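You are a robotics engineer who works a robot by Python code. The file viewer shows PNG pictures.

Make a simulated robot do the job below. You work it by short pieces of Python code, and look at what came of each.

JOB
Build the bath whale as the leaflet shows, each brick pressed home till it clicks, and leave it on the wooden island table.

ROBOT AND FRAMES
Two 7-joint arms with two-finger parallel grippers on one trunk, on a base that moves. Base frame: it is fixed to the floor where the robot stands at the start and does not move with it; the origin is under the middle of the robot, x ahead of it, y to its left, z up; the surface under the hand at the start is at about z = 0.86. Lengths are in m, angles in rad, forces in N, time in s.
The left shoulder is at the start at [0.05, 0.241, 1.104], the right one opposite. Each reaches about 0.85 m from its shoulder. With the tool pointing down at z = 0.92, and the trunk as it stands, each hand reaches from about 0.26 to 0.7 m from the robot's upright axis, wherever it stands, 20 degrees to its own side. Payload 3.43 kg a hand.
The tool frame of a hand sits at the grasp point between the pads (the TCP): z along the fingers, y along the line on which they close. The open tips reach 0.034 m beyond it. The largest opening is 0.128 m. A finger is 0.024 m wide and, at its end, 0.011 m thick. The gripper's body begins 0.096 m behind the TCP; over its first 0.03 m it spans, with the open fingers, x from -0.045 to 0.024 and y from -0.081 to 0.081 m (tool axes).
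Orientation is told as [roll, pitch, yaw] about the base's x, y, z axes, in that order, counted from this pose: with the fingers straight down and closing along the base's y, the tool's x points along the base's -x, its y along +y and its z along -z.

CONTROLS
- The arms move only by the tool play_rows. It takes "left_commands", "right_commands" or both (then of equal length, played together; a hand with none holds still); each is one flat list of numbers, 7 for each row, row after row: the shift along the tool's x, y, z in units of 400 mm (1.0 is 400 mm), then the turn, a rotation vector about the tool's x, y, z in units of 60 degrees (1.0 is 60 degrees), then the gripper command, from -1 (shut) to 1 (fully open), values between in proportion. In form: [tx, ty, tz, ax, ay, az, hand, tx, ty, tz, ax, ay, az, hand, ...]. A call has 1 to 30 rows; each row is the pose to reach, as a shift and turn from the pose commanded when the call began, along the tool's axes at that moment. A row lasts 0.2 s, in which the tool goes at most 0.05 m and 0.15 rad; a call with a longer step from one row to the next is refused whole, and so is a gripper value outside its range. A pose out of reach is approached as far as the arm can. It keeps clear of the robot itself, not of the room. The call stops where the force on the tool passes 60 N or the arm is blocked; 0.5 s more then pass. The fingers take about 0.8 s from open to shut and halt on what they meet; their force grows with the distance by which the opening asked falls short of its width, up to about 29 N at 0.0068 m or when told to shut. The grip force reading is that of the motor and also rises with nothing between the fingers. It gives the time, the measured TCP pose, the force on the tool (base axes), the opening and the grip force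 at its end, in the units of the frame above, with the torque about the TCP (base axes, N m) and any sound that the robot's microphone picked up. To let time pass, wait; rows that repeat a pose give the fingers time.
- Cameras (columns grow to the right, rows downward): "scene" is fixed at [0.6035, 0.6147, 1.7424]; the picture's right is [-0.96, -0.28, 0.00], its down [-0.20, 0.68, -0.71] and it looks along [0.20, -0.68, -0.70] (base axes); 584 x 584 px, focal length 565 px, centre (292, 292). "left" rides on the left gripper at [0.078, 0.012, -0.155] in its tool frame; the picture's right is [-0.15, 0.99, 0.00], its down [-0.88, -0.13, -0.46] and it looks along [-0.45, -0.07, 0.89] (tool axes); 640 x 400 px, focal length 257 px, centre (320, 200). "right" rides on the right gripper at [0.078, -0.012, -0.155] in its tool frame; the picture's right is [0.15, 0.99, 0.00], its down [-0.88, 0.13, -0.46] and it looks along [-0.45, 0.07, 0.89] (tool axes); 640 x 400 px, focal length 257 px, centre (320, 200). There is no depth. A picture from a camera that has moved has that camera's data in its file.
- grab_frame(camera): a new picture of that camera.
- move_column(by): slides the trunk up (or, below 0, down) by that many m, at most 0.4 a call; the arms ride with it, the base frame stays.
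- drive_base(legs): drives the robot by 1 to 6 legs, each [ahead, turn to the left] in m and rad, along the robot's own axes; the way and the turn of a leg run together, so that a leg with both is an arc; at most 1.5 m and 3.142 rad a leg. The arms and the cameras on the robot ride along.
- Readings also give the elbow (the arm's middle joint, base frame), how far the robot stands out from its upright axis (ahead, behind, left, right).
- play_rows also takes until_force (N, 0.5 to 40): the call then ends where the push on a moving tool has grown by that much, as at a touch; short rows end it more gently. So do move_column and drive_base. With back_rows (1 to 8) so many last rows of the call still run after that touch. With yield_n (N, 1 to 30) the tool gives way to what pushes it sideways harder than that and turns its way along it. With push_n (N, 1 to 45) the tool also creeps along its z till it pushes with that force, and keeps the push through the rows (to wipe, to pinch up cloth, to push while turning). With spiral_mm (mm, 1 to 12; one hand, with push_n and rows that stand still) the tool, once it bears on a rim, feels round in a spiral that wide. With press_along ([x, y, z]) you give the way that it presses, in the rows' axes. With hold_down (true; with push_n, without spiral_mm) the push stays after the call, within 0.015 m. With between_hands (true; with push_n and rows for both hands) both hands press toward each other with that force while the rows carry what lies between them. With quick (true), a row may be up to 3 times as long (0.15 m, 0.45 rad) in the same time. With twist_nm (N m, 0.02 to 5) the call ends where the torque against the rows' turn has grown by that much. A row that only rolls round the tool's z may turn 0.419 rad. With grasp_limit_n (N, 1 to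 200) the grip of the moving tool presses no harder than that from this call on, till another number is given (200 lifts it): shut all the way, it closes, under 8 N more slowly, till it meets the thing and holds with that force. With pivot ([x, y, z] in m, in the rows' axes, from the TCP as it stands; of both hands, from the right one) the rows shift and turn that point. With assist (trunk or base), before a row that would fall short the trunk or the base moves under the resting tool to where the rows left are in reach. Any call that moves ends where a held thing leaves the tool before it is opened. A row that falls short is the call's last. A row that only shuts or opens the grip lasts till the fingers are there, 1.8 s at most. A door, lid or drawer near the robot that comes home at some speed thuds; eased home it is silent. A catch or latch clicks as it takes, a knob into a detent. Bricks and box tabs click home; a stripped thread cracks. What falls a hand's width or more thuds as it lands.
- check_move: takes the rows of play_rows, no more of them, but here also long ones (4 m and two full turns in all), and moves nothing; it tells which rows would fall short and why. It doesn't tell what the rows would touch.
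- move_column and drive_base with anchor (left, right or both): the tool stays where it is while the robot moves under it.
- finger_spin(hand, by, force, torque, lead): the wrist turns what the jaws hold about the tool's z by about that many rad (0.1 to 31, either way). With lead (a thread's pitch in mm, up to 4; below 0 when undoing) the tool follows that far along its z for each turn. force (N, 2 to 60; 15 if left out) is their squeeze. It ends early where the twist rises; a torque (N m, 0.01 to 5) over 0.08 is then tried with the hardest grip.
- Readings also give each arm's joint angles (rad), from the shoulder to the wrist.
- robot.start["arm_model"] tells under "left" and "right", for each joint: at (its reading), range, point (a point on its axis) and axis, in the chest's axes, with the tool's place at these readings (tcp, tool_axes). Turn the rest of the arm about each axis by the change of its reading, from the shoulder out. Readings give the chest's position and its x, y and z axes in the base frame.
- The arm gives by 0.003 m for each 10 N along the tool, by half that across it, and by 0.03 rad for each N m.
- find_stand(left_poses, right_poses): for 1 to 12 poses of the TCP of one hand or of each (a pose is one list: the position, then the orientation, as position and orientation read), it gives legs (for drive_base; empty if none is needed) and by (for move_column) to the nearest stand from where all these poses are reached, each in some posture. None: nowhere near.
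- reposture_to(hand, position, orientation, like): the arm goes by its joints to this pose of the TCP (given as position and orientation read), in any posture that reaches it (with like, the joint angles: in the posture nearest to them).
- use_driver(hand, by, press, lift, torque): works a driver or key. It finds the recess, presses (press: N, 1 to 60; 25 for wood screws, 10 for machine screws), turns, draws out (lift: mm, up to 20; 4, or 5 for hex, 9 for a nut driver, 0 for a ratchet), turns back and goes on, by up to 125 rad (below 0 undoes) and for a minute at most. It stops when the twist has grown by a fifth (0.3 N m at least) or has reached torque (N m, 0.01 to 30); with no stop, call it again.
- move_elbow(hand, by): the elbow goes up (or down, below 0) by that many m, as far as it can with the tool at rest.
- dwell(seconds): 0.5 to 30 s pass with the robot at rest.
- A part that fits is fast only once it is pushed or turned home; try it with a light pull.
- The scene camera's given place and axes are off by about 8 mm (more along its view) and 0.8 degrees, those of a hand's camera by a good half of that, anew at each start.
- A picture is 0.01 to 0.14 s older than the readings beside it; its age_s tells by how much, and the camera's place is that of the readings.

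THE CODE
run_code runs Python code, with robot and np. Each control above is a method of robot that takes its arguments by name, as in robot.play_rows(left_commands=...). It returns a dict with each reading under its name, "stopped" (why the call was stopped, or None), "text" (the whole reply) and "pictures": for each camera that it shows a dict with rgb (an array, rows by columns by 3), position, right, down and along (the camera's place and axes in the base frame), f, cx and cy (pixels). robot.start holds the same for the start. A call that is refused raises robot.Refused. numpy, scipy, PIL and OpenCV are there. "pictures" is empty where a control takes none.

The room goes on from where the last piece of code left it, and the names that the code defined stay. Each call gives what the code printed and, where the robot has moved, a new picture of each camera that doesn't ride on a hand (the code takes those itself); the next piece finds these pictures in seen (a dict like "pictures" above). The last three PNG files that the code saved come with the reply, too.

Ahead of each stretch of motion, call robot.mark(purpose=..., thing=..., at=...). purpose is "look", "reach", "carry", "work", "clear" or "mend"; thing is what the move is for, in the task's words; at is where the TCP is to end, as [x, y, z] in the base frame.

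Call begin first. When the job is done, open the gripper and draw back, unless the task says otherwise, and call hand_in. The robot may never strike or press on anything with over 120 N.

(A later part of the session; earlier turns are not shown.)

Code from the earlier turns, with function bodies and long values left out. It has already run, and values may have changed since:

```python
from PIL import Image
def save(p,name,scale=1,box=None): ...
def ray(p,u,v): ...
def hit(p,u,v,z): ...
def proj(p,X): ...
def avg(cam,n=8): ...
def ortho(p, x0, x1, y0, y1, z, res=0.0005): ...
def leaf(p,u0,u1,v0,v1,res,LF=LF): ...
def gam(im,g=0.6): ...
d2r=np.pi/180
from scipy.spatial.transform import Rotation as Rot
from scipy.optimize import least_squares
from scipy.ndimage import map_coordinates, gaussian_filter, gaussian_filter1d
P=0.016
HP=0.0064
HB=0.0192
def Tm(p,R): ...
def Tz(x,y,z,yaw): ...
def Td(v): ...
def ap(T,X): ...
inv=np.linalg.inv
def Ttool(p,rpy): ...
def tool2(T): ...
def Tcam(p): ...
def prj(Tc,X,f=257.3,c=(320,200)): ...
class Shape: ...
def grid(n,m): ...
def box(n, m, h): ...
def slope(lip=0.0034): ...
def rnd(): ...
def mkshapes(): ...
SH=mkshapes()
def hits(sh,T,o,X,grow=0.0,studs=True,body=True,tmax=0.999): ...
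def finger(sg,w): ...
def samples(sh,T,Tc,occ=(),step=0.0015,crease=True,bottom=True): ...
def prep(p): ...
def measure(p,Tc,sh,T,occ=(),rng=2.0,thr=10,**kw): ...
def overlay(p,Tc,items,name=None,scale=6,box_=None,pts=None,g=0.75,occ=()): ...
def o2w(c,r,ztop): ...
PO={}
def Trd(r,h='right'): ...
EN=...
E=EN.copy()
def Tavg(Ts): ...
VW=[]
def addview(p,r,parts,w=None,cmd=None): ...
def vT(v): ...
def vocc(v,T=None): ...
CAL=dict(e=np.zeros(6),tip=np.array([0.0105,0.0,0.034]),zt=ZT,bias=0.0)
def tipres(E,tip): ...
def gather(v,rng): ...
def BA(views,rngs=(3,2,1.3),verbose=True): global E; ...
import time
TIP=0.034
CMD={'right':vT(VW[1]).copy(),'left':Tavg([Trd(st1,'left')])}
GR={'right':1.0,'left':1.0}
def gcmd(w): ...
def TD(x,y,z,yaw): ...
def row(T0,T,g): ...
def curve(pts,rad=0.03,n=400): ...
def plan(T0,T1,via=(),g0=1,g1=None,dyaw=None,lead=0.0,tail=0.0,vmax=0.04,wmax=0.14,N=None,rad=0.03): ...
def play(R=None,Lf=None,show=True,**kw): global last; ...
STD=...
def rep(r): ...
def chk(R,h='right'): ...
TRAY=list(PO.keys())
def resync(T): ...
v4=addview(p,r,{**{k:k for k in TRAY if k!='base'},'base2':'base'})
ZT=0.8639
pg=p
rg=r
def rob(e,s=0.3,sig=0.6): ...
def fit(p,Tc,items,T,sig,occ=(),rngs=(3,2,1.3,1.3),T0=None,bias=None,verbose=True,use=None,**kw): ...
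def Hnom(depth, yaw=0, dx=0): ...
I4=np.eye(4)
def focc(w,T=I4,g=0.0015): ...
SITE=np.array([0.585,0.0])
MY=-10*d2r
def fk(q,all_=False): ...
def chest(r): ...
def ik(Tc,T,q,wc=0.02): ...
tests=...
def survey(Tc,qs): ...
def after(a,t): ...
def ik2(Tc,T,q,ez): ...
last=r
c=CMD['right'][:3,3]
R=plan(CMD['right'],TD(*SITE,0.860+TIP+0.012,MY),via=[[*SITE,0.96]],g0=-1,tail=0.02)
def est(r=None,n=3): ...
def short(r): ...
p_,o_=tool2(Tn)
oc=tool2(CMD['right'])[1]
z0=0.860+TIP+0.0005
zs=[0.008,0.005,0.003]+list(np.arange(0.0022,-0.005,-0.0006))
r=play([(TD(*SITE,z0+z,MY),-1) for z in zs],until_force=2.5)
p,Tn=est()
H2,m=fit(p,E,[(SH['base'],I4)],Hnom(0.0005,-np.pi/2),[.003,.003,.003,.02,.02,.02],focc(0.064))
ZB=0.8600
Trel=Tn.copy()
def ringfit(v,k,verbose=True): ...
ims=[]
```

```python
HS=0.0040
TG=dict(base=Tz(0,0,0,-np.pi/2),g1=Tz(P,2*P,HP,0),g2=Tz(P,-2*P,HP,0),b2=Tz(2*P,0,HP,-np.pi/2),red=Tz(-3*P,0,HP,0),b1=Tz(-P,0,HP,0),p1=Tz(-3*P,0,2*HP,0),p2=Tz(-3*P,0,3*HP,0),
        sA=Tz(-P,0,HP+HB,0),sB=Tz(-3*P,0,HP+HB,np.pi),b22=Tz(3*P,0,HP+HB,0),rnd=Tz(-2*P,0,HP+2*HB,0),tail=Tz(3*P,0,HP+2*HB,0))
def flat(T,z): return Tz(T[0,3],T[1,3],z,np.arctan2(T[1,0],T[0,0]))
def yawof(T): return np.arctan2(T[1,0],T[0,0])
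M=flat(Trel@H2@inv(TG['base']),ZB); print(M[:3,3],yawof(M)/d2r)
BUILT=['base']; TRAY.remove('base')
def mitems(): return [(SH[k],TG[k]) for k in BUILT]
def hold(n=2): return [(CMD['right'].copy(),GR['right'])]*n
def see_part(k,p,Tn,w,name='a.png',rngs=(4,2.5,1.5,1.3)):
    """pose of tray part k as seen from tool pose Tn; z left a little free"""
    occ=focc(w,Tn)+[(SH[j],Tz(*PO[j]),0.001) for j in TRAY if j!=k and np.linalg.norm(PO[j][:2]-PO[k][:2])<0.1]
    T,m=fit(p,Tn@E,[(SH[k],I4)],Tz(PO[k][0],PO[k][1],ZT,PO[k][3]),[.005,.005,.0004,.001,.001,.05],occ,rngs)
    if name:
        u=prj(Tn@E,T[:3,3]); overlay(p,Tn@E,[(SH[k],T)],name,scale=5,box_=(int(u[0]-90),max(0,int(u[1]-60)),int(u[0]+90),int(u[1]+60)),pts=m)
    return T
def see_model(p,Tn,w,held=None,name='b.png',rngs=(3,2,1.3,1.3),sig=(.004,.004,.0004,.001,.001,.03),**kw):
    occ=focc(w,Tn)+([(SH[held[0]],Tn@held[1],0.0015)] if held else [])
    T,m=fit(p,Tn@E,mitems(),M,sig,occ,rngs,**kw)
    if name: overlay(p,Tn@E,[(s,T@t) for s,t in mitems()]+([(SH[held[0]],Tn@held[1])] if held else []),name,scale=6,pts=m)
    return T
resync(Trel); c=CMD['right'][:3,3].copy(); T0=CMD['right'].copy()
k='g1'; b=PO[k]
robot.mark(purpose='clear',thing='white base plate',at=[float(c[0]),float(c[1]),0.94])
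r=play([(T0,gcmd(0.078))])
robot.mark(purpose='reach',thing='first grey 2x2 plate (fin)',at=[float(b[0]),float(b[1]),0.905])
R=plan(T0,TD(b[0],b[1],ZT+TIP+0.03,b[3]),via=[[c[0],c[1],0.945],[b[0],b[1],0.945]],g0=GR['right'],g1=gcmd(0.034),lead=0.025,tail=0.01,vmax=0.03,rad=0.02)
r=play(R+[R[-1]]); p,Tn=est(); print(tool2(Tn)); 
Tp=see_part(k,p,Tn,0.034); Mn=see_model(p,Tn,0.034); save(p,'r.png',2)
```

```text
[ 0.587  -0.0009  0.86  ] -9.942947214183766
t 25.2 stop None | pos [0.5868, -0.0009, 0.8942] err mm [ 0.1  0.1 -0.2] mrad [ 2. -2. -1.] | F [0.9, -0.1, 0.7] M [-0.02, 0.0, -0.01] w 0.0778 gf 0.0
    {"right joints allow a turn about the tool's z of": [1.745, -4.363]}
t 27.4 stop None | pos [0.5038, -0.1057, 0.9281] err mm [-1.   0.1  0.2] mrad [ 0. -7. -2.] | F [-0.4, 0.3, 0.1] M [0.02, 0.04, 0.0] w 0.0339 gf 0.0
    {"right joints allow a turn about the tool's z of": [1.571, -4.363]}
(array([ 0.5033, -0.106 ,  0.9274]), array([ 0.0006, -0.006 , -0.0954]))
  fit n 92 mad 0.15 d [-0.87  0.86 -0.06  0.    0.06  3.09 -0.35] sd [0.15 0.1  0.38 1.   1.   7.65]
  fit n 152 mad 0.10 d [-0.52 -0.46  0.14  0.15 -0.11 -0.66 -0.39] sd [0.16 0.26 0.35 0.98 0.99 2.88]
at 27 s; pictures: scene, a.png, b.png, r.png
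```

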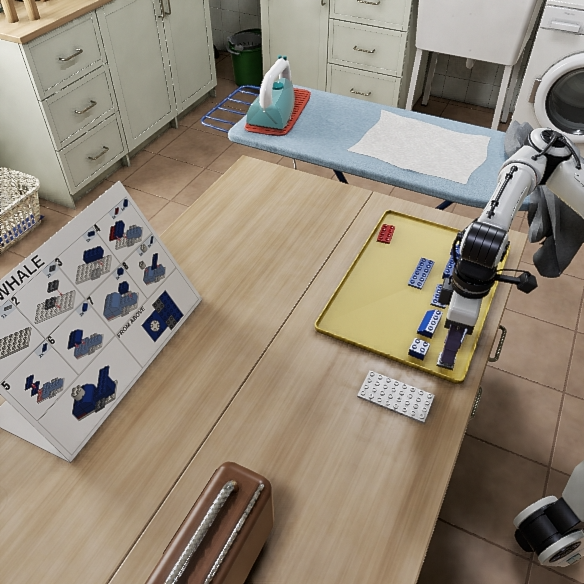

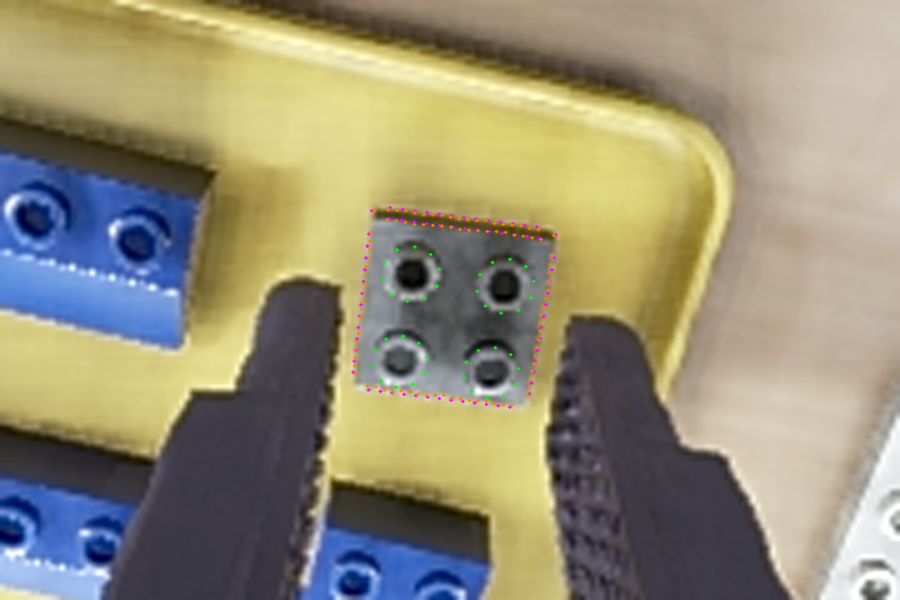

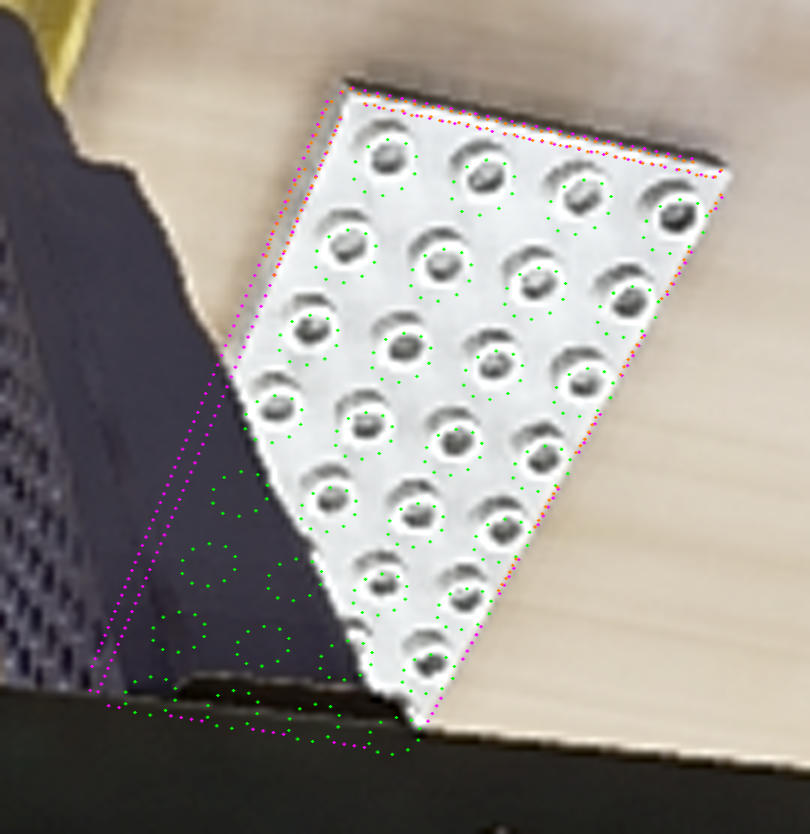

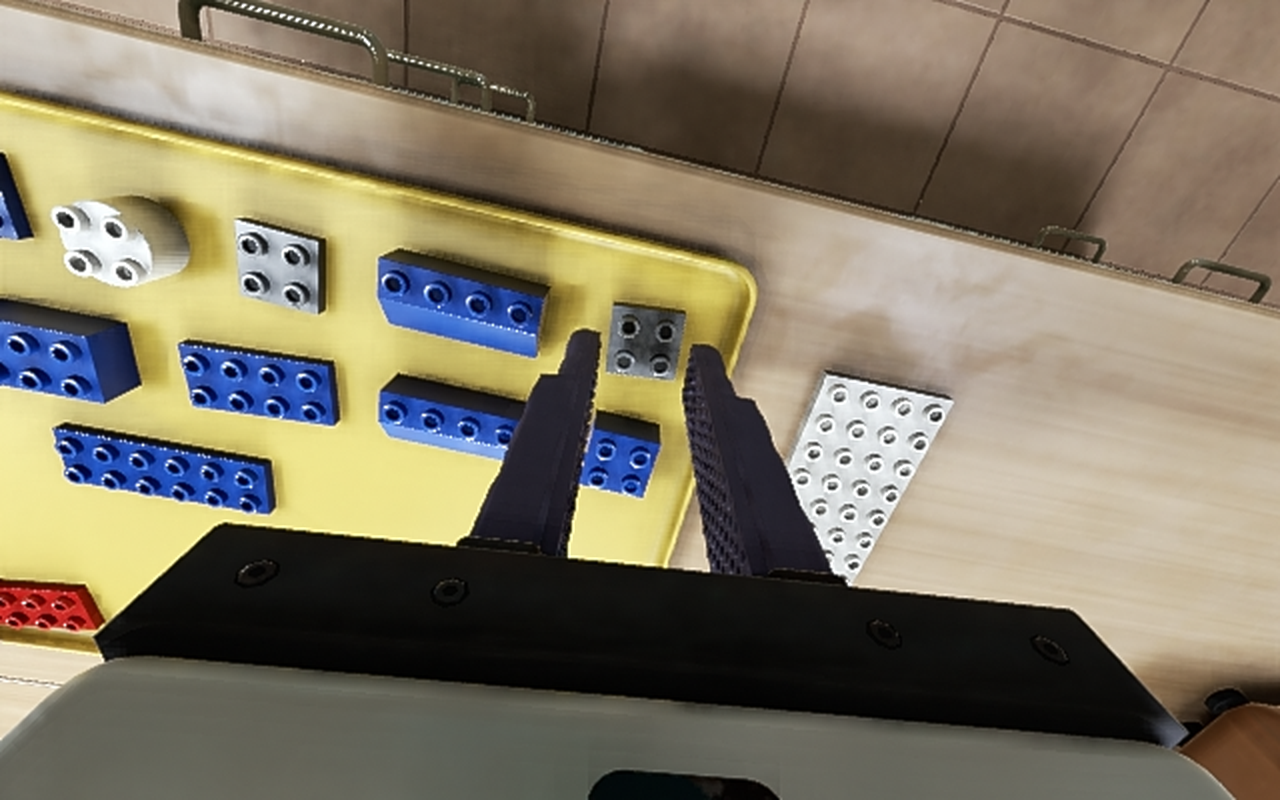

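```python
RI=0.0028
def inpic(u): return (u[:,0]>4)&(u[:,0]<636)&(u[:,1]>4)&(u[:,1]<257+(u[:,0]-100)*0.094)
def rimsamp(sh,T,Tc,occ):
    th=np.arange(12)*np.pi/6; cs=np.stack([np.cos(th),np.sin(th),0*th],1)
    C=np.c_[sh.studs,np.full(len(sh.studs),sh.h+HS)]
    X=(C[:,None]+RI*cs[None]).reshape(-1,3); N=np.tile(cs,(len(C),1)); W=ap(T,X); ok=np.ones(len(X),bool)
    for s2,T2,g in occ: ok&=~hits(s2,T2,Tc[:3,3],W,grow=g,studs=False)
    ok&=inpic(prj(Tc,W))
    ok=np.repeat(ok.reshape(-1,12).all(1),12)
    return X[ok],N[ok]
def rimnorm(Tc,T,X,N):
    u=prj(Tc,ap(T,X)); t=prj(Tc,ap(T,X+np.cross([0,0,1.],N)*1e-4))-u; t/=np.linalg.norm(t,axis=1)[:,None]; n=np.stack([-t[:,1],t[:,0]],1)
    n*=np.sign(((prj(Tc,ap(T,X+N*1e-4))-u)*n).sum(1))[:,None]; return u,n
def lum(p):
    if 'lum' not in p:
        from scipy.ndimage import spline_filter
        a=p['rgb'].astype(float); p['lum']=spline_filter(gaussian_filter(np.sqrt(a.mean(2)*0.5+a.max(2)*0.5+4)*16,0.5))
    return p['lum']
def smp(F,Q): return map_coordinates(F,[Q[...,1]-0.5,Q[...,0]-0.5],order=3,prefilter=False,mode='nearest')
def rimmeas(p,Tc,sh,T,occ,rng):
    X,N=rimsamp(sh,T,Tc,occ)
    if len(X)==0: return X,np.zeros((0,2)),np.zeros((0,2))
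    u,n=rimnorm(Tc,T,X,N); s=np.arange(-rng-0.3,rng+0.31,0.1)
    G=np.gradient(smp(lum(p),u[:,None]+n[:,None]*s[None,:,None]),0.1,axis=1)
    pk=np.zeros_like(G); pk[:,1:-1]=np.where((G[:,1:-1]>=G[:,:-2])&(G[:,1:-1]>G[:,2:]),G[:,1:-1],0)
    k=pk.argmax(1); ok=pk[np.arange(len(k)),k]>6
    return X[ok],(u+n*s[k][:,None])[ok],n[ok]
def fit(p,Tc,items,T,sig,occ=(),rngs=(1.5,1.2,1.0),T0=None,verbose=True,use=None,search=0.003,we=1.0,wr=1.0,**kw):
    T0=T.copy() if T0 is None else T0; sig=np.array(sig,float); D=inv(T0)@T
    x=np.r_[D[:3,3],Rot.from_matrix(D[:3,:3]).as_rotvec(),-0.3e-3,0]
    idx=[a for a in range(len(items)) if use is None or a in use]
    ocf=lambda a,T:list(occ)+[(s2,T@T2,0.0008) for c,(s2,T2) in enumerate(items) if c!=a]
    if search:
        Xr=[];Nr=[]
        for a in idx:
            X,N=rimsamp(items[a][0],T@items[a][1],Tc,ocf(a,T)); Xr.append(ap(items[a][1],X)); Nr.append(N@items[a][1][:3,:3].T)
        Xr=np.concatenate(Xr); Nr=np.concatenate(Nr)
        if len(Xr):
            _,n=rimnorm(Tc,T,Xr,Nr); F=lum(p); best=(-1e9,)
            for dy in ([0] if sig[5]<0.01 else np.array([-2,-1,0,1,2])*min(sig[5],0.04)*0.6):
              for a in np.arange(-search,search+1e-6,0.0005):
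                for b_ in np.arange(-search,search+1e-6,0.0005):
                    u=prj(Tc,ap(T@Tz(a,b_,0,dy),Xr)); sc=np.clip(smp(F,u+0.8*n)-smp(F,u-0.8*n),-40,40).mean()
                    if sc>best[0]: best=(sc,a,b_,dy)
            D=inv(T0)@T@Tz(best[1],best[2],0,best[3]); x[:6]=np.r_[D[:3,3],Rot.from_matrix(D[:3,:3]).as_rotvec()]
    for rng in rngs:
        T=T0@Td(x); Xs=[];ms=[];ns=[];sg=[];kind=[]
        for a in idx:
            sh,Tl=items[a]; oc=ocf(a,T)
            X,m,n,K=measure(p,Tc,sh,T@Tl,oc,rng,**kw)
            if len(X):
                c=prj(Tc,ap(T@Tl,sh.V.mean(0))); Xs.append(ap(Tl,X)); ms.append(m); ns.append(n); sg.append(np.sign(((m-c)*n).sum(1))*(1-K[:,1])); kind.append(np.zeros(len(X)))
            X,m,n=rimmeas(p,Tc,sh,T@Tl,oc,rng)
            if len(X): Xs.append(ap(Tl,X)); ms.append(m); ns.append(n); sg.append(np.zeros(len(X))); kind.append(np.ones(len(X)))
        X,m,n,sg,kind=map(np.concatenate,(Xs,ms,ns,sg,kind)); w=np.where(kind>0,wr,we)
        er=lambda x:((prj(Tc,ap(T0@Td(x),X))-m)*n).sum(1)+sg*x[6]*1e3+kind*x[7]*1e3
        s=least_squares(lambda x:np.r_[rob(er(x))*w,x[:6]/sig,(x[6]*1e3+0.3)/0.15,x[7]*1e3/0.5],x,x_scale=1e-3); x=s.x
    sd=np.sqrt(np.diag(inv(s.jac.T@s.jac))); e=np.abs(er(x))
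    if verbose: print('  fit edges %d mad %.2f rims %d mad %.2f'%((kind==0).sum(),np.median(e[kind==0]),kind.sum(),np.median(e[kind>0]) if kind.sum() else 0),'d',(x*1e3).round(2),'sd',(sd[:6]*1e3).round(2))
    return T0@Td(x),m
def see_part(k,p,Tn,w,name='a.png',**kw):
    occ=focc(w,Tn)+[(SH[j],Tz(*PO[j]),0.001) for j in TRAY if j!=k and np.linalg.norm(PO[j][:2]-PO[k][:2])<0.1]
    T,m=fit(p,Tn@E,[(SH[k],I4)],Tz(PO[k][0],PO[k][1],ZT,PO[k][3]),[.005,.005,.0004,.001,.001,.05],occ,**kw)
    if name:
        u=prj(Tn@E,T[:3,3]); overlay(p,Tn@E,[(SH[k],T)],name,scale=5,box_=(int(u[0]-90),max(0,int(u[1]-60)),int(u[0]+90),int(u[1]+50)))
    return T
def see_model(p,Tn,w,held=None,name='b.png',sig=(.004,.004,.0004,.001,.001,.03),**kw):
    occ=focc(w,Tn)+([(SH[held[0]],Tn@held[1],0.0015)] if held else [])
    T,m=fit(p,Tn@E,mitems(),M,sig,occ,**kw)
    if name: overlay(p,Tn@E,[(s,T@t) for s,t in mitems()]+([(SH[held[0]],Tn@held[1])] if held else []),name,scale=6,occ=focc(w,Tn,0))
    return T
t=time.time()
for we,wr in((1,1e-3),(1e-3,1),(1,1)):
    Tp=see_part(k,p,Tn,0.034,we=we,wr=wr); Mn=see_model(p,Tn,0.034,we=we,wr=wr)
print(time.time()-t)
for we,wr in((1,1e-3),(1e-3,1),(1,1)):
    H,m=fit(pg,E,[(SH['base'],I4)],Hnom(0.0005,-np.pi/2),[.003,.003,.003,.02,.02,.02],focc(0.064),we=we,wr=wr)
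```

```text
  fit edges 92 mad 0.13 rims 48 mad 0.11 d [-0.87  0.85 -0.08  0.    0.06  2.94 -0.34 -0.  ] sd [0.16 0.1  0.39 1.   1.   7.66]
  fit edges 155 mad 0.07 rims 166 mad 0.20 d [-2.24 -0.43 -0.01  0.02  0.01 -1.39 -0.27 -0.  ] sd [0.16 0.26 0.35 0.98 0.99 2.7 ]
  fit edges 92 mad 0.11 rims 48 mad 0.11 d [-0.83  0.91 -0.07  0.    0.01  3.8  -0.3  -0.01] sd [ 0.19  0.12  0.39  1.    1.   10.2 ]
  fit edges 155 mad 0.11 rims 167 mad 0.14 d [-2.12 -0.42 -0.29 -0.12  0.07  0.06 -0.3  -0.14] sd [0.19 0.27 0.34 0.99 0.99 2.97]
  fit edges 92 mad 0.13 rims 48 mad 0.11 d [-0.84  0.89 -0.12 -0.    0.08  3.17 -0.33 -0.  ] sd [0.15 0.08 0.38 1.   1.   6.13]
  fit edges 155 mad 0.10 rims 167 mad 0.14 d [-2.09 -0.3  -0.36  0.01  0.01 -0.66 -0.22 -0.13] sd [0.14 0.21 0.29 0.97 0.98 1.99]
2.446554660797119
  fit edges 219 mad 0.14 rims 381 mad 0.29 d [-0.   -0.07  0.05 -6.02 10.64  1.55 -0.34 -0.  ] sd [ 0.06  0.1   0.43  3.85 10.13  1.07]
  fit edges 223 mad 0.30 rims 384 mad 0.13 d [-0.06  0.18 -1.19 -1.98  8.15  0.84 -0.3   0.03] sd [0.06 0.12 0.26 3.62 5.07 1.03]
  fit edges 223 mad 0.11 rims 384 mad 0.13 d [-0.07  0.12 -1.02 -1.76  9.82  0.99 -0.11  0.02] sd [0.04 0.07 0.17 2.24 3.88 0.74]
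at 27 s; pictures: a.png, b.png
```

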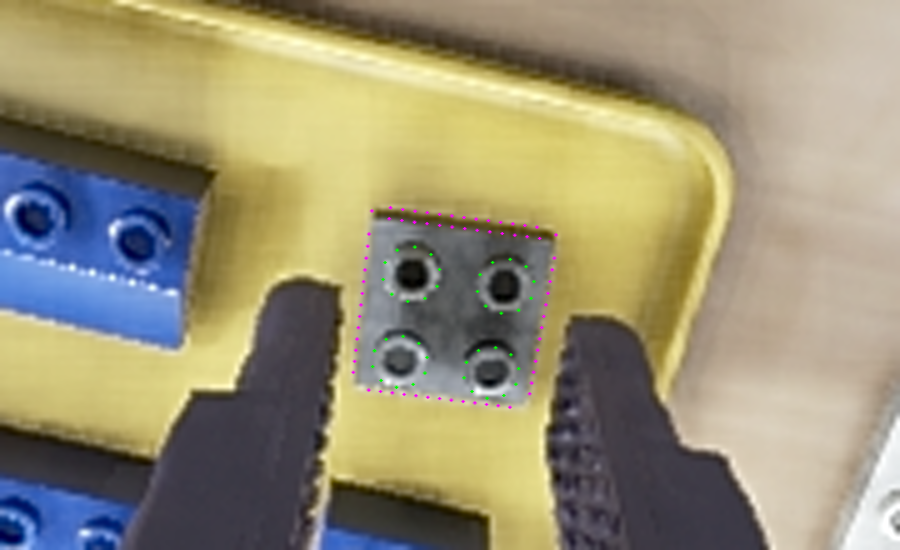

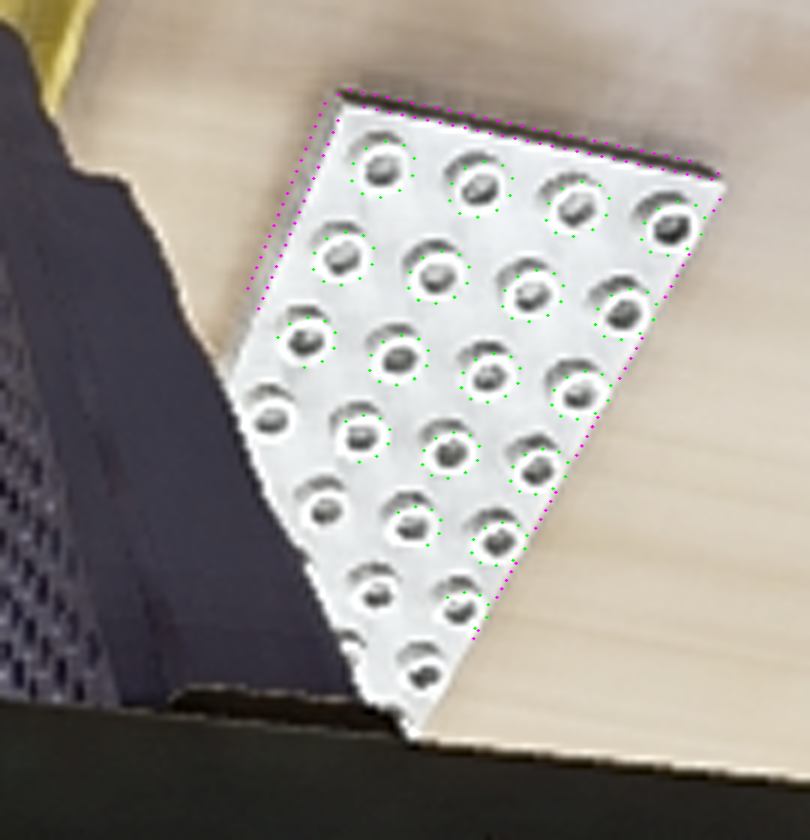

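```python
def gather(v,rng):
    Tc=vT(v)@E; out=[]
    items={k:(SH[s],Tz(*PO[k])) for k,s in v['parts'].items()}
    for k,(sh,T) in items.items():
        occ=vocc(v)+[(s2,T2,0.001) for k2,(s2,T2) in items.items() if k2!=k and np.linalg.norm(T2[:3,3]-T[:3,3])<0.1]
        X,m,n,K=measure(v['p'],Tc,sh,T,occ,rng,step=0.003)
        if len(X)>3:
            c=prj(Tc,ap(T,sh.V.mean(0))); out.append((k,X,m,n,np.sign(((m-c)*n).sum(1))*(1-K[:,1]),0))
        X,m,n=rimmeas(v['p'],Tc,sh,T,occ,rng)
        if len(X)>3: out.append((k,X,m,n,np.zeros(len(X)),1))
    return out
DZ={'site':-0.0039}; CAL['rb']=0.0
def BA(views,rngs=(1.3,1.0),verbose=True):
    global E
    keys=sorted({k for v in views for k in v['parts']}); nv=len(views); o=12+6*nv
    for rng in rngs:
        obs=[gather(v,rng) for v in views]
        x0=np.concatenate([CAL['e'],CAL['tip'],[CAL['zt'],CAL['bias']*1e-3,CAL['rb']*1e-3]]+[v['d'] for v in views]+[PO[k][[0,1,3]] for k in keys])
        def f(x,parts=False):
            En=EN@Td(x[:6]); res=[]; pr=[]
            Ts={k:Tz(x[o+3*i],x[o+3*i+1],x[9]+DZ.get(k,0),x[o+3*i+2]) for i,k in enumerate(keys)}
            for a,v in enumerate(views):
                Tt=v['T0']@Td(x[12+6*a:18+6*a]); Tc=Tt@En
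                for k,X,m,n,sg,kd in obs[a]: res.append(((prj(Tc,ap(Ts[k],X))-m)*n).sum(1)+sg*x[10]*1e3+kd*x[11]*1e3)
                if v.get('touch'): pr.append([(Tt[2,3]-TIP-x[9]-0.0002)/0.00015])
                if v.get('held'):
                    Hh=inv(Tt)@Ts[v['held']]; yy=np.arctan2(Hh[1,0],Hh[0,0]); pr.append([ap(Hh,[0,0,0.003])[1]/0.0001,((yy+np.pi/4)%(np.pi/2)-np.pi/4)/0.002])
            e=np.concatenate(res)
            if parts: return e
            pr+=[x[:3]/0.003,x[3:6]/0.006,(x[6:9]-[0.0105,0,0.034])/[0.002,0.001,0.001],tipres(En,x[6:9])]
            for a in range(nv): pr.append(x[12+6*a:18+6*a]/np.array([.0005]*3+[.001]*3))
            pr.append([(x[o+3*i+2]-PO[k][3])/0.3 for i,k in enumerate(keys)]); pr.append(np.concatenate([(x[o+3*i:o+3*i+2]-PO[k][:2])/0.02 for i,k in enumerate(keys)]))
            return np.concatenate([rob(e)]+pr)
        s=least_squares(f,x0,x_scale=1e-3,max_nfev=12); x=s.x
        CAL.update(e=x[:6].copy(),tip=x[6:9].copy(),zt=x[9],bias=x[10]*1e3,rb=x[11]*1e3); E=EN@Td(x[:6])
        for a,v in enumerate(views): v['d']=x[12+6*a:18+6*a].copy()
        for i,k in enumerate(keys): PO[k]=np.array([x[o+3*i],x[o+3*i+1],x[9]+DZ.get(k,0),x[o+3*i+2]])
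    e=f(x,True); sd=np.sqrt(np.diag(inv(s.jac.T@s.jac)))
    if verbose:
        print('n',len(e),'mad',np.median(np.abs(e)),'rms',e.std()); print('E pos',E[:3,3]*1e3,'e',x[:6]*1e3,'sd',sd[:6]*1e3); print('tip',x[6:9]*1e3,'zt',x[9],sd[9],'bias',CAL['bias'],CAL['rb'],'tipres',tipres(E,x[6:9])*0.4)
        for v in views: print('  d',v['d']*1e3)
        print({k:(PO[k][:2].round(4).tolist(),round(PO[k][3]/d2r,2)) for k in keys})
v4['touch']=True
T_=Tavg([Trd(rg),Tcam(pg)@inv(EN)])@H; PO['base3']=np.array([T_[0,3],T_[1,3],ZT,yawof(T_)])
v5=addview(pg,rg,{**{j:j for j in TRAY},'base3':'base'}); v5['held']='base3'
T_=Mn@TG['base']; PO['site']=np.array([T_[0,3],T_[1,3],ZB,yawof(T_)])
v6=addview(p,last,{**{j:j for j in TRAY},'site':'base'})
t=time.time(); BA(VW,rngs=(2,1.3,1.0)); print(time.time()-t); print(tool2(vT(v6)),tool2(CMD['right']))
```

```text
n 10027 mad 0.15210424742870435 rms 0.273643196861433
E pos [  77.8972  -12.1185 -153.7059] e [-0.1317 -0.5164  1.1897  7.0754 -2.0365  7.9926] sd [0.175  0.269  0.2108 0.5496 0.7215 1.0905]
tip [10.6601  0.7849 33.2749] zt 0.8637844196335219 0.00024978215339427356 bias -0.24383331735083097 -0.04664018075189618 tipres [ 0.2558 -0.2938 -0.3712 -0.1134 -0.6168  0.0901  0.3331  0.1823]
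  d [ 0.319   0.3058  0.3386 -0.0798  0.0018 -0.0454]
  d [-0.185  -0.11    0.2362  0.7767  0.2346  0.4066]
  d [-0.4158  0.1374  0.2409 -0.6631 -0.2994 -1.0491]
  d [-0.5705 -0.2018 -0.023  -0.9631 -0.5906  0.0619]
  d [ 0.5222 -0.2518 -0.1812 -0.1437  0.3755  0.3426]
  d [ 0.4478 -0.2569 -0.2622  0.2928 -0.1873 -0.4743]
  d [-0.0195  0.6501 -0.1651  0.1141  0.2695 -0.2436]
  d [-0.2479 -0.265  -0.1904  0.7023  0.4174  0.765 ]
{'b1': ([0.5158, -0.3667], np.float64(-10.28)), 'b2': ([0.4963, -0.4419], np.float64(-34.62)), 'b22': ([0.5593, -0.1147], np.float64(-13.03)), 'base': ([0.6864, -0.1876], np.float64(-10.33)), 'base2': ([0.6649, -0.1804], np.float64(-11.55)), 'base3': ([0.6652, -0.1805], np.float64(-11.54)), 'g1': ([0.5045, -0.1053], np.float64(-5.22)), 'g2': ([0.4782, -0.2558], np.float64(-13.58)), 'p1': ([0.5323, -0.2794], np.float64(-7.33)), 'p2': ([0.4512, -0.385], np.float64(-7.43)), 'red': ([0.682, -0.4538], np.float64(-3.12)), 'rnd': ([0.4686, -0.3089], np.float64(-9.94)), 'sA': ([0.5474, -0.1904], np.float64(-12.03)), 'sB': ([0.4909, -0.1803], np.float64(-12.2)), 'site': ([0.5854, -0.0009], np.float64(-99.96)), 'tail': ([0.5827, -0.3396], np.float64(-10.79))}
26.328385829925537
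(array([ 0.5036, -0.1063,  0.9275]), array([-0.0001, -0.0056, -0.0961])) (array([ 0.5048, -0.1058,  0.9279]), array([ 0.    ,  0.    , -0.0943]))
at 27 s; pictures: none, as the robot has not moved
```

```python
ZT=CAL['zt']; ZB=ZT-0.0039
M=flat(Tz(*PO['site'])@inv(TG['base']),ZB)
def aim(Tn,Tw,gp=1.0,go=0.7):
    """command that should bring the tool from its seen pose Tn to the wanted pose Tw"""
    pc,oc=tool2(CMD['right']); pn,on=tool2(Tn); pw,ow=tool2(Tw); e=oc-on; e[2]=(e[2]+np.pi)%(2*np.pi)-np.pi
    return Ttool(pw+gp*(pc-pn),ow+e*np.array([go,go,gp]))
def line(T1,steps,g=None):
    p0,o0=tool2(CMD['right']); p1,o1=tool2(T1); d=o1-o0; d[2]=(d[2]+np.pi)%(2*np.pi)-np.pi; out=[]
    for f in steps:
        fl=min(1,f*2); out.append((Ttool(np.r_[p0[:2]+(p1-p0)[:2]*fl,p0[2]+(p1[2]-p0[2])*f],o0+d*fl),GR['right'] if g is None else g))
    return out
def rel(Tn,T):
    p_,o_=tool2(Tn); D=inv(Tz(*p_,o_[2]))@T; return 'part in hand axes: dx %.2f dy %.2f tips above its bottom %.2f dyaw %.1f mrad; tool tilt %s'%(D[0,3]*1e3,D[1,3]*1e3,(-D[2,3]-TIP)*1e3,((yawof(D)+np.pi/4)%(np.pi/2)-np.pi/4)*1e3,(o_[:2]*1e3).round(1))
k='g1'; b=PO[k]; Tn=vT(v6)
Tw=TD(b[0],b[1],ZT+TIP+HP+0.0010,b[3])
r=play(line(aim(Tn,Tw,0.6,0.6),[.2,.4,.6,.8,.93,1,1]),until_force=3)
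p,Tn=est(); Tp=see_part(k,p,Tn,0.034); print(rel(Tn,Tp),tool2(Tn))
```

```text
t 29.1 stop None | pos [0.505, -0.1048, 0.9048] err mm [-0.3  0.2 -0.6] mrad [-3. -2.  3.] | F [0.0, 0.7, -0.7] M [-0.03, -0.03, -0.04] w 0.0339 gf 0.1
    {"right joints allow a turn about the tool's z of": [1.571, -4.363]}
  fit edges 71 mad 0.14 rims 48 mad 0.11 d [ 0.32 -0.43 -0.1   0.01  0.08 -2.94 -0.33 -0.09] sd [0.16 0.09 0.37 1.   1.   6.33]
part in hand axes: dx 0.20 dy -0.46 tips above its bottom 6.44 dyaw -6.4 mrad; tool tilt [-3.9  3.6] (array([ 0.5047, -0.1052,  0.9041]), array([-0.0039,  0.0036, -0.0876]))
at 29 s; pictures: scene, a.png
```

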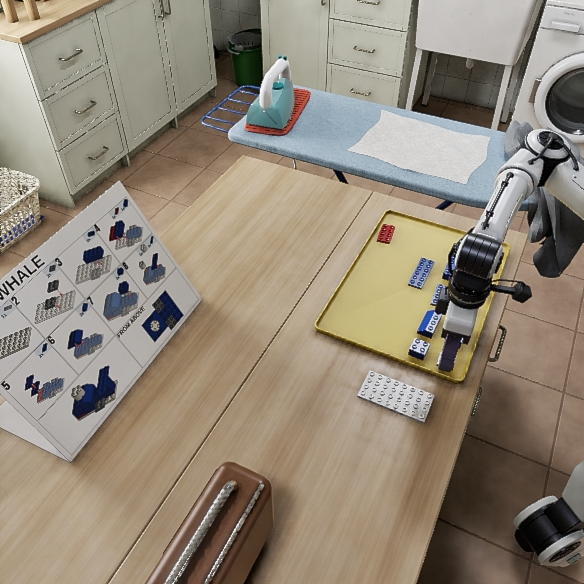

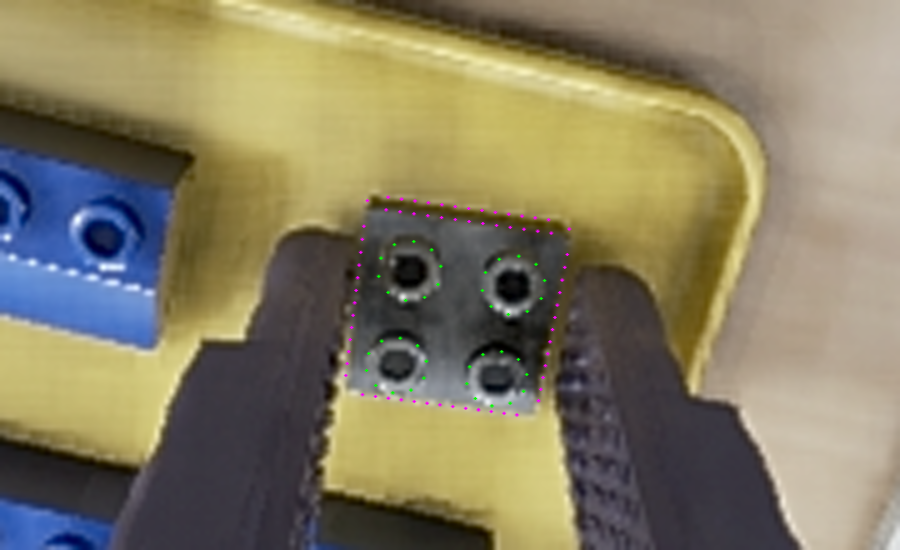

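```python
def locate(p,Tn,w,skip=(),held=None,model=False,verbose=True):
    items=[(SH[j],inv(Tn)@Tz(*PO[j])) for j in TRAY if j not in skip]
    if model: items+=[(s,inv(Tn)@M@t) for s,t in mitems()]
    occ=focc(w,I4,0.003)+([(SH[held[0]],held[1],0.002)] if held else [])
    items=[it for it in items if inpic(prj(E,ap(it[1],it[0].V))).any() and (ap(inv(E)@it[1],it[0].V)[:,2]>0.05).all()]
    D,m=fit(p,E,items,I4,[.0006]*3+[.001]*3,occ,search=0,rngs=(2,1.3,1.0),verbose=verbose,step=0.003)
    return Tn@inv(D)
Tl=locate(p,Tn,0.034); print(tool2(Tl)); Tp=see_part(k,p,Tl,0.034); print(rel(Tl,Tp))
```

```text
fit edges 452 mad 0.13 rims 371 mad 0.13 d [-0.5  -0.45  0.35 -0.62  0.77 -0.01 -0.33 -0.13] sd [0.07 0.06 0.13 0.58 0.68 0.36]
(array([ 0.5042, -0.1048,  0.9045]), array([-0.0046,  0.0029, -0.0876]))
  fit edges 69 mad 0.14 rims 48 mad 0.12 d [-0.04  0.02 -0.06  0.01  0.07 -2.88 -0.32 -0.07] sd [0.16 0.09 0.37 1.   1.   6.46]
part in hand axes: dx 0.35 dy -0.46 tips above its bottom 6.75 dyaw -6.3 mrad; tool tilt [-4.6  2.9]
at 29 s; pictures: a.png
```

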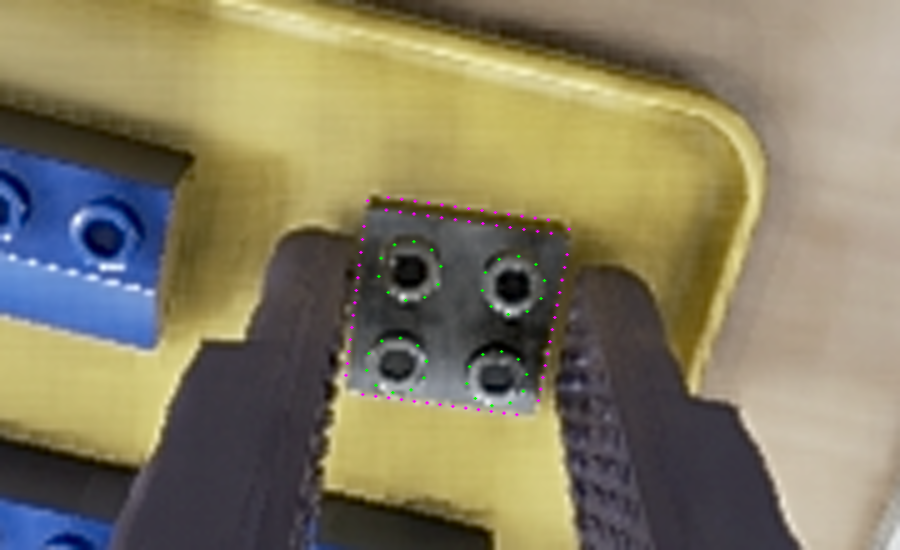

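```python
T0=CMD['right'].copy(); T0[2,3]+=0.0002
r=play([(T0,-1)],grasp_limit_n=24)
p,Tn=est(); Tl=locate(p,Tn,0.025,skip=[k],held=(k,Hnom(0.0068))); Tp=see_part(k,p,Tl,0.025); print(rel(Tl,Tp))
save(p,'b.png',10,(280,140,370,220))
```

```text
t 30.1 stop None | pos [0.5052, -0.1047, 0.9065] err mm [-0.1  0.3  0.9] mrad [-3. -2.  2.] | F [-0.7, 0.2, 0.5] M [-0.02, 0.0, 0.02] w 0.0247 gf 23.3
    {"right joints allow a turn about the tool's z of": [1.571, -4.363]}
  fit edges 432 mad 0.12 rims 336 mad 0.16 d [-0.52  0.12 -0.4  -0.3  -0.69  0.19 -0.32 -0.13] sd [0.08 0.06 0.14 0.58 0.68 0.4 ]
  fit edges 53 mad 0.14 rims 36 mad 0.15 d [-0.07  0.39 -0.01 -0.01  0.02  0.63 -0.26 -0.08] sd [0.16 0.13 0.38 1.   1.   7.74]
part in hand axes: dx 0.48 dy -0.09 tips above its bottom 7.74 dyaw -3.0 mrad; tool tilt [-3.8  2. ]
at 30 s; pictures: scene, a.png, b.png
```

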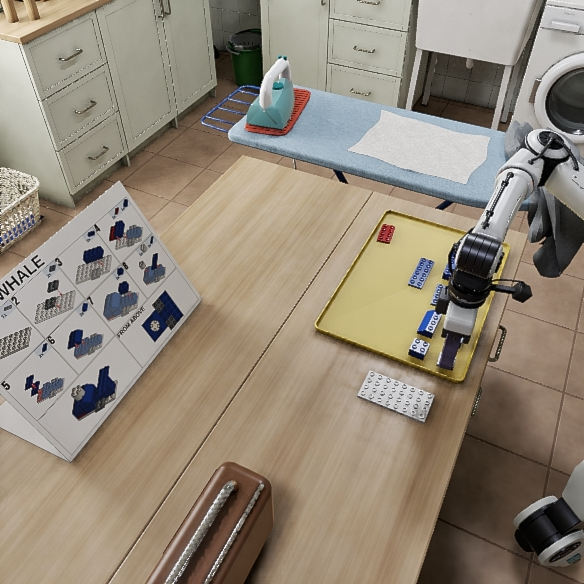

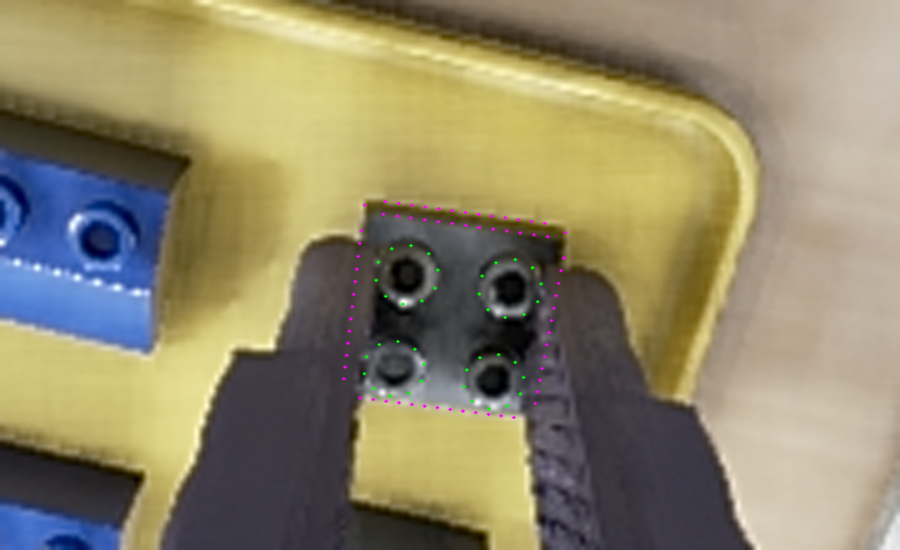

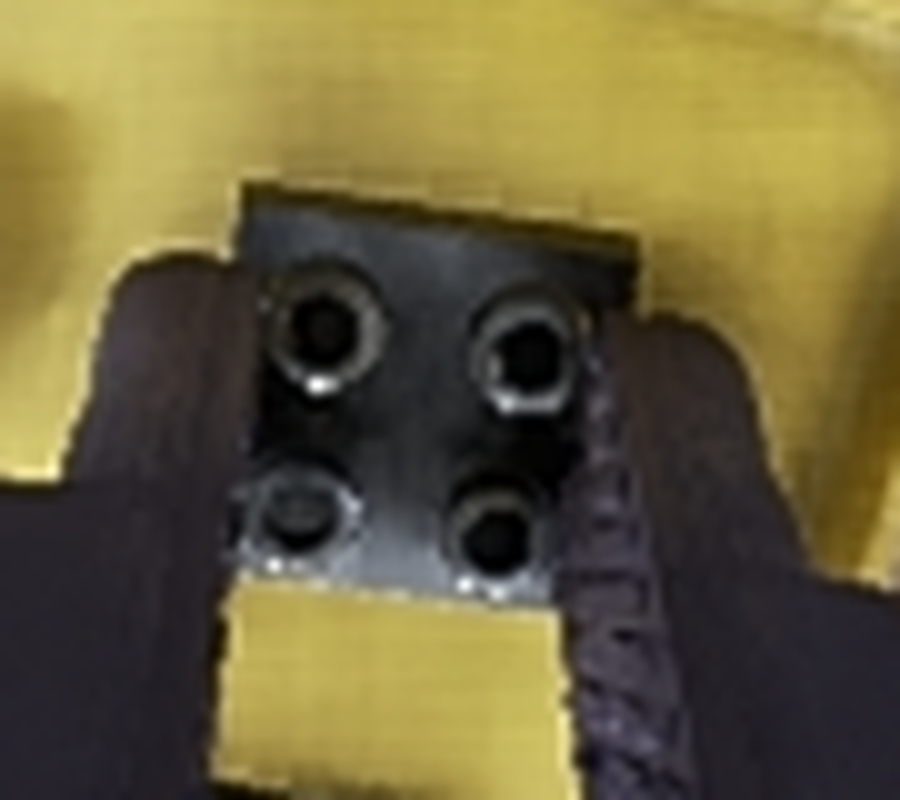

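```python
H=inv(Tl)@Tp; Hg=H.copy(); TRAY.remove(k)
def toolfor(k,H,up,M_=None,off=(0,0)):
    """upright tool pose that puts held part k `up` above its seat"""
    Tt=(M if M_ is None else M_)@Tz(off[0],off[1],up,0)@TG[k]; T=Tt@inv(H); o_=tool2(T)[1]
    T1=TD(0,0,0,o_[2]); T1[:3,3]=Tt[:3,3]-T1[:3,:3]@H[:3,3]; return T1
def see_held(k,p,H0,w,sig=(.002,.0003,.0005,.004,.012,.006),**kw):
    T,m=fit(p,E,[(SH[k],I4)],H0,sig,focc(w,I4,0.0003),search=0.002,**kw); return T
def seat_err(k,Tn,H,Mn):
    D=inv(Mn)@Tn@H@inv(Tm([0,0,0],TG[k][:3,:3])); e=D[:3,3]-TG[k][:3,3]; rv=Rot.from_matrix(D[:3,:3]).as_rotvec()
    print('  seat error (model axes) mm',(e*1e3).round(2),'mrad',(rv*1e3).round(1)); return e,rv
def carry(k,H,up,zfly,off=(0,0),dyaw=None,settle=2,M_=None):
    T1=toolfor(k,H,up,M_,off); c=CMD['right'][:3,3]; t=T1[:3,3]
    robot.mark(purpose='carry',thing=NAME[k],at=[float(x) for x in toolfor(k,H,0,M_)[:3,3]])
    R=plan(CMD['right'],T1,via=[[c[0],c[1],zfly],[t[0],t[1],zfly]],g0=-1,lead=0.03,tail=0.02,dyaw=dyaw,vmax=0.035,rad=0.025)
    R=R+[R[-1]]*settle
    assert len(R)<=30,len(R)
    tx=robot.check_move(right_commands=[float(x) for T,g in R for x in row(CMD['right'],T,g)])['text']; assert tx.startswith('every row'),tx
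    r=play(R); assert not short(r); return r
NAME=dict(g1='first grey 2x2 plate (fin)',g2='second grey 2x2 plate (fin)',b2='blue 2x4 brick (step 3)',red='red 2x4 plate',b1='blue 2x4 brick (step 4)',p1='first blue 2x4 plate',p2='second blue 2x4 plate',sA='first blue slope brick',sB='second blue slope brick',b22='blue 2x2 brick',rnd='white round brick (spout)',tail='blue 2x6 plate (tail)')
def rep(r):
    p,o=tool2(CMD['right']); do=np.array(r['right_orientation'])-o; do[2]=(do[2]+np.pi)%(2*np.pi)-np.pi
    print('t',r['clock'],'stop',(r['stopped'] or '')[:160],'| pos',r['right_position'],'err mm',((np.array(r['right_position'])-p)*1e3).round(1),'mrad',(do*1e3).round(0),'| F',r['right_ft_force'],'M',r['right_torque'],'w',r['right_grip_width'],'gf',r['right_gripper_force'])
    ex={k:v for k,v in r.items() if k not in STD and not k.startswith(('left_','right_','stopped in')) and 'joints allow' not in k}
    if ex: print('   ',ex)
r=carry(k,H,HS+0.007,0.955)
p,Tn=est(); H=see_held(k,p,Hg,0.0247); Mn=see_model(p,Tn,0.0247,held=(k,H)); seat_err(k,Tn,H,Mn); print(tool2(Tn),tool2(CMD['right']))
```

```text
t 32.4 stop  | pos [0.6059, 0.0291, 0.9208] err mm [-0.3  1.2  1.8] mrad [ 5. -4. -0.] | F [-1.1, -0.2, 0.1] M [0.03, 0.01, 0.0] w 0.0247 gf 22.9
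  fit edges 54 mad 0.15 rims 45 mad 0.16 d [-0.01  0.03 -0.06 -0.18  3.67  0.95 -0.24 -0.03] sd [0.21 0.11 0.46 3.92 9.14 4.62]
  fit edges 220 mad 0.12 rims 240 mad 0.14 d [ 1.2   0.76  0.17  0.04  0.08 -2.44 -0.03  0.05] sd [0.04 0.04 0.2  0.99 0.97 0.87]
  seat error (model axes) mm [-1.62  0.58 12.19] mrad [ 7.5 -1.2  2.6]
(array([0.6059, 0.0291, 0.9204]), array([ 0.004 , -0.0028, -0.1718])) (array([0.6062, 0.0279, 0.919 ]), array([ 0.    ,  0.    , -0.1709]))
at 32 s; pictures: scene, b.png
```

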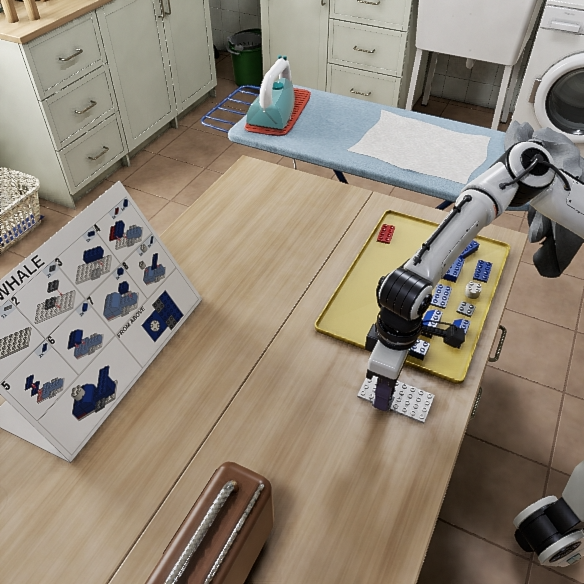

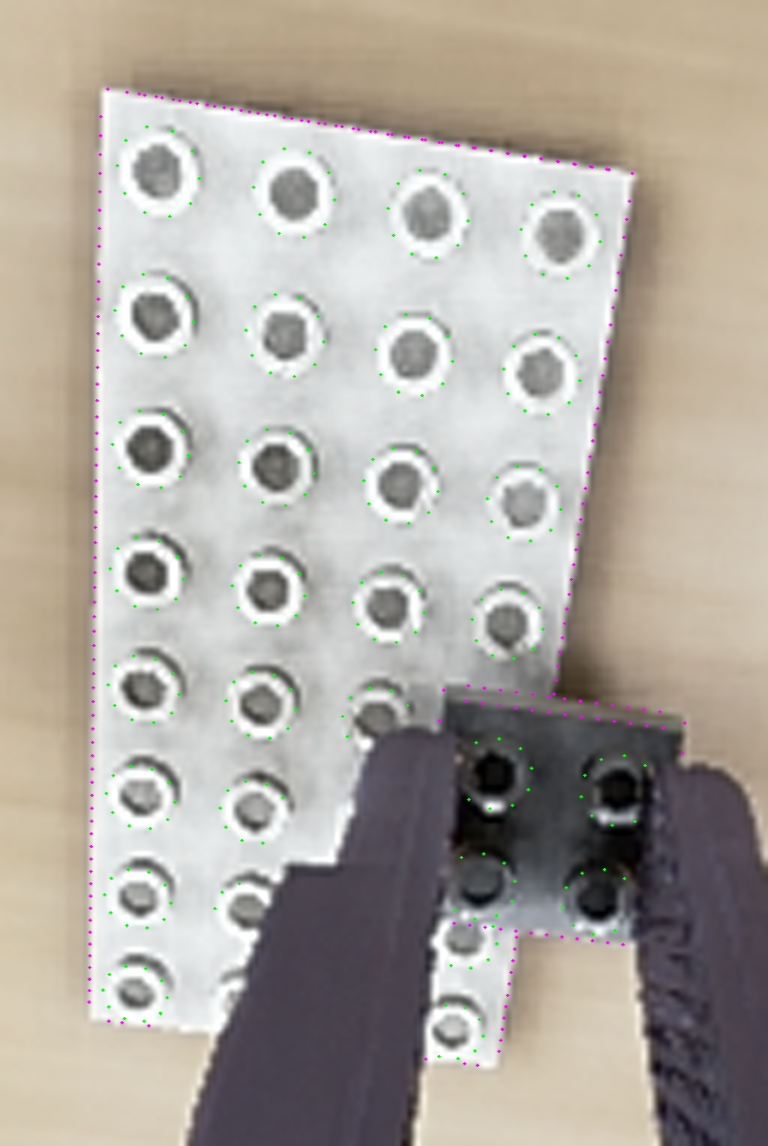

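```python
def look_seat(k,w,name='b.png',refit=True):
    global H,Mn,Tn,p
    p,Tn=est()
    if refit: H=see_held(k,p,Hg,w)
    Mn=see_model(p,Tn,w,held=(k,H),name=name); return seat_err(k,Tn,H,Mn)
M=flat(Mn,ZB)
r=play(line(aim(Tn,toolfor(k,H,HS+0.0018,Mn),0.4,0.4),[.35,.7,.92,1,1,1]),until_force=3)
e,rv=look_seat(k,0.0247); print(tool2(Tn),tool2(CMD['right']))
```

```text
t 33.8 stop  | pos [0.6084, 0.028, 0.9131] err mm [ 0.7  0.1 -0.4] mrad [ 7. -5.  3.] | F [-0.9, 0.4, 0.3] M [0.03, 0.0, 0.0] w 0.0247 gf 22.8
  fit edges 52 mad 0.19 rims 48 mad 0.16 d [ 0.05  0.04 -0.02 -0.32 -0.83  1.45 -0.2  -0.06] sd [0.21 0.11 0.46 3.92 9.28 4.58]
  fit edges 180 mad 0.11 rims 240 mad 0.15 d [ 0.47 -0.97 -0.87  0.06  0.04  0.3  -0.11  0.05] sd [0.05 0.04 0.22 0.99 0.97 0.88]
  seat error (model axes) mm [0.51 0.61 5.8 ] mrad [ 7.2 -6.1  3.1]
(array([0.6082, 0.0277, 0.913 ]), array([ 0.0038, -0.0033, -0.1714])) (array([0.6077, 0.0279, 0.9135]), array([-0.0016,  0.0011, -0.174 ]))
at 34 s; pictures: scene, b.png
```

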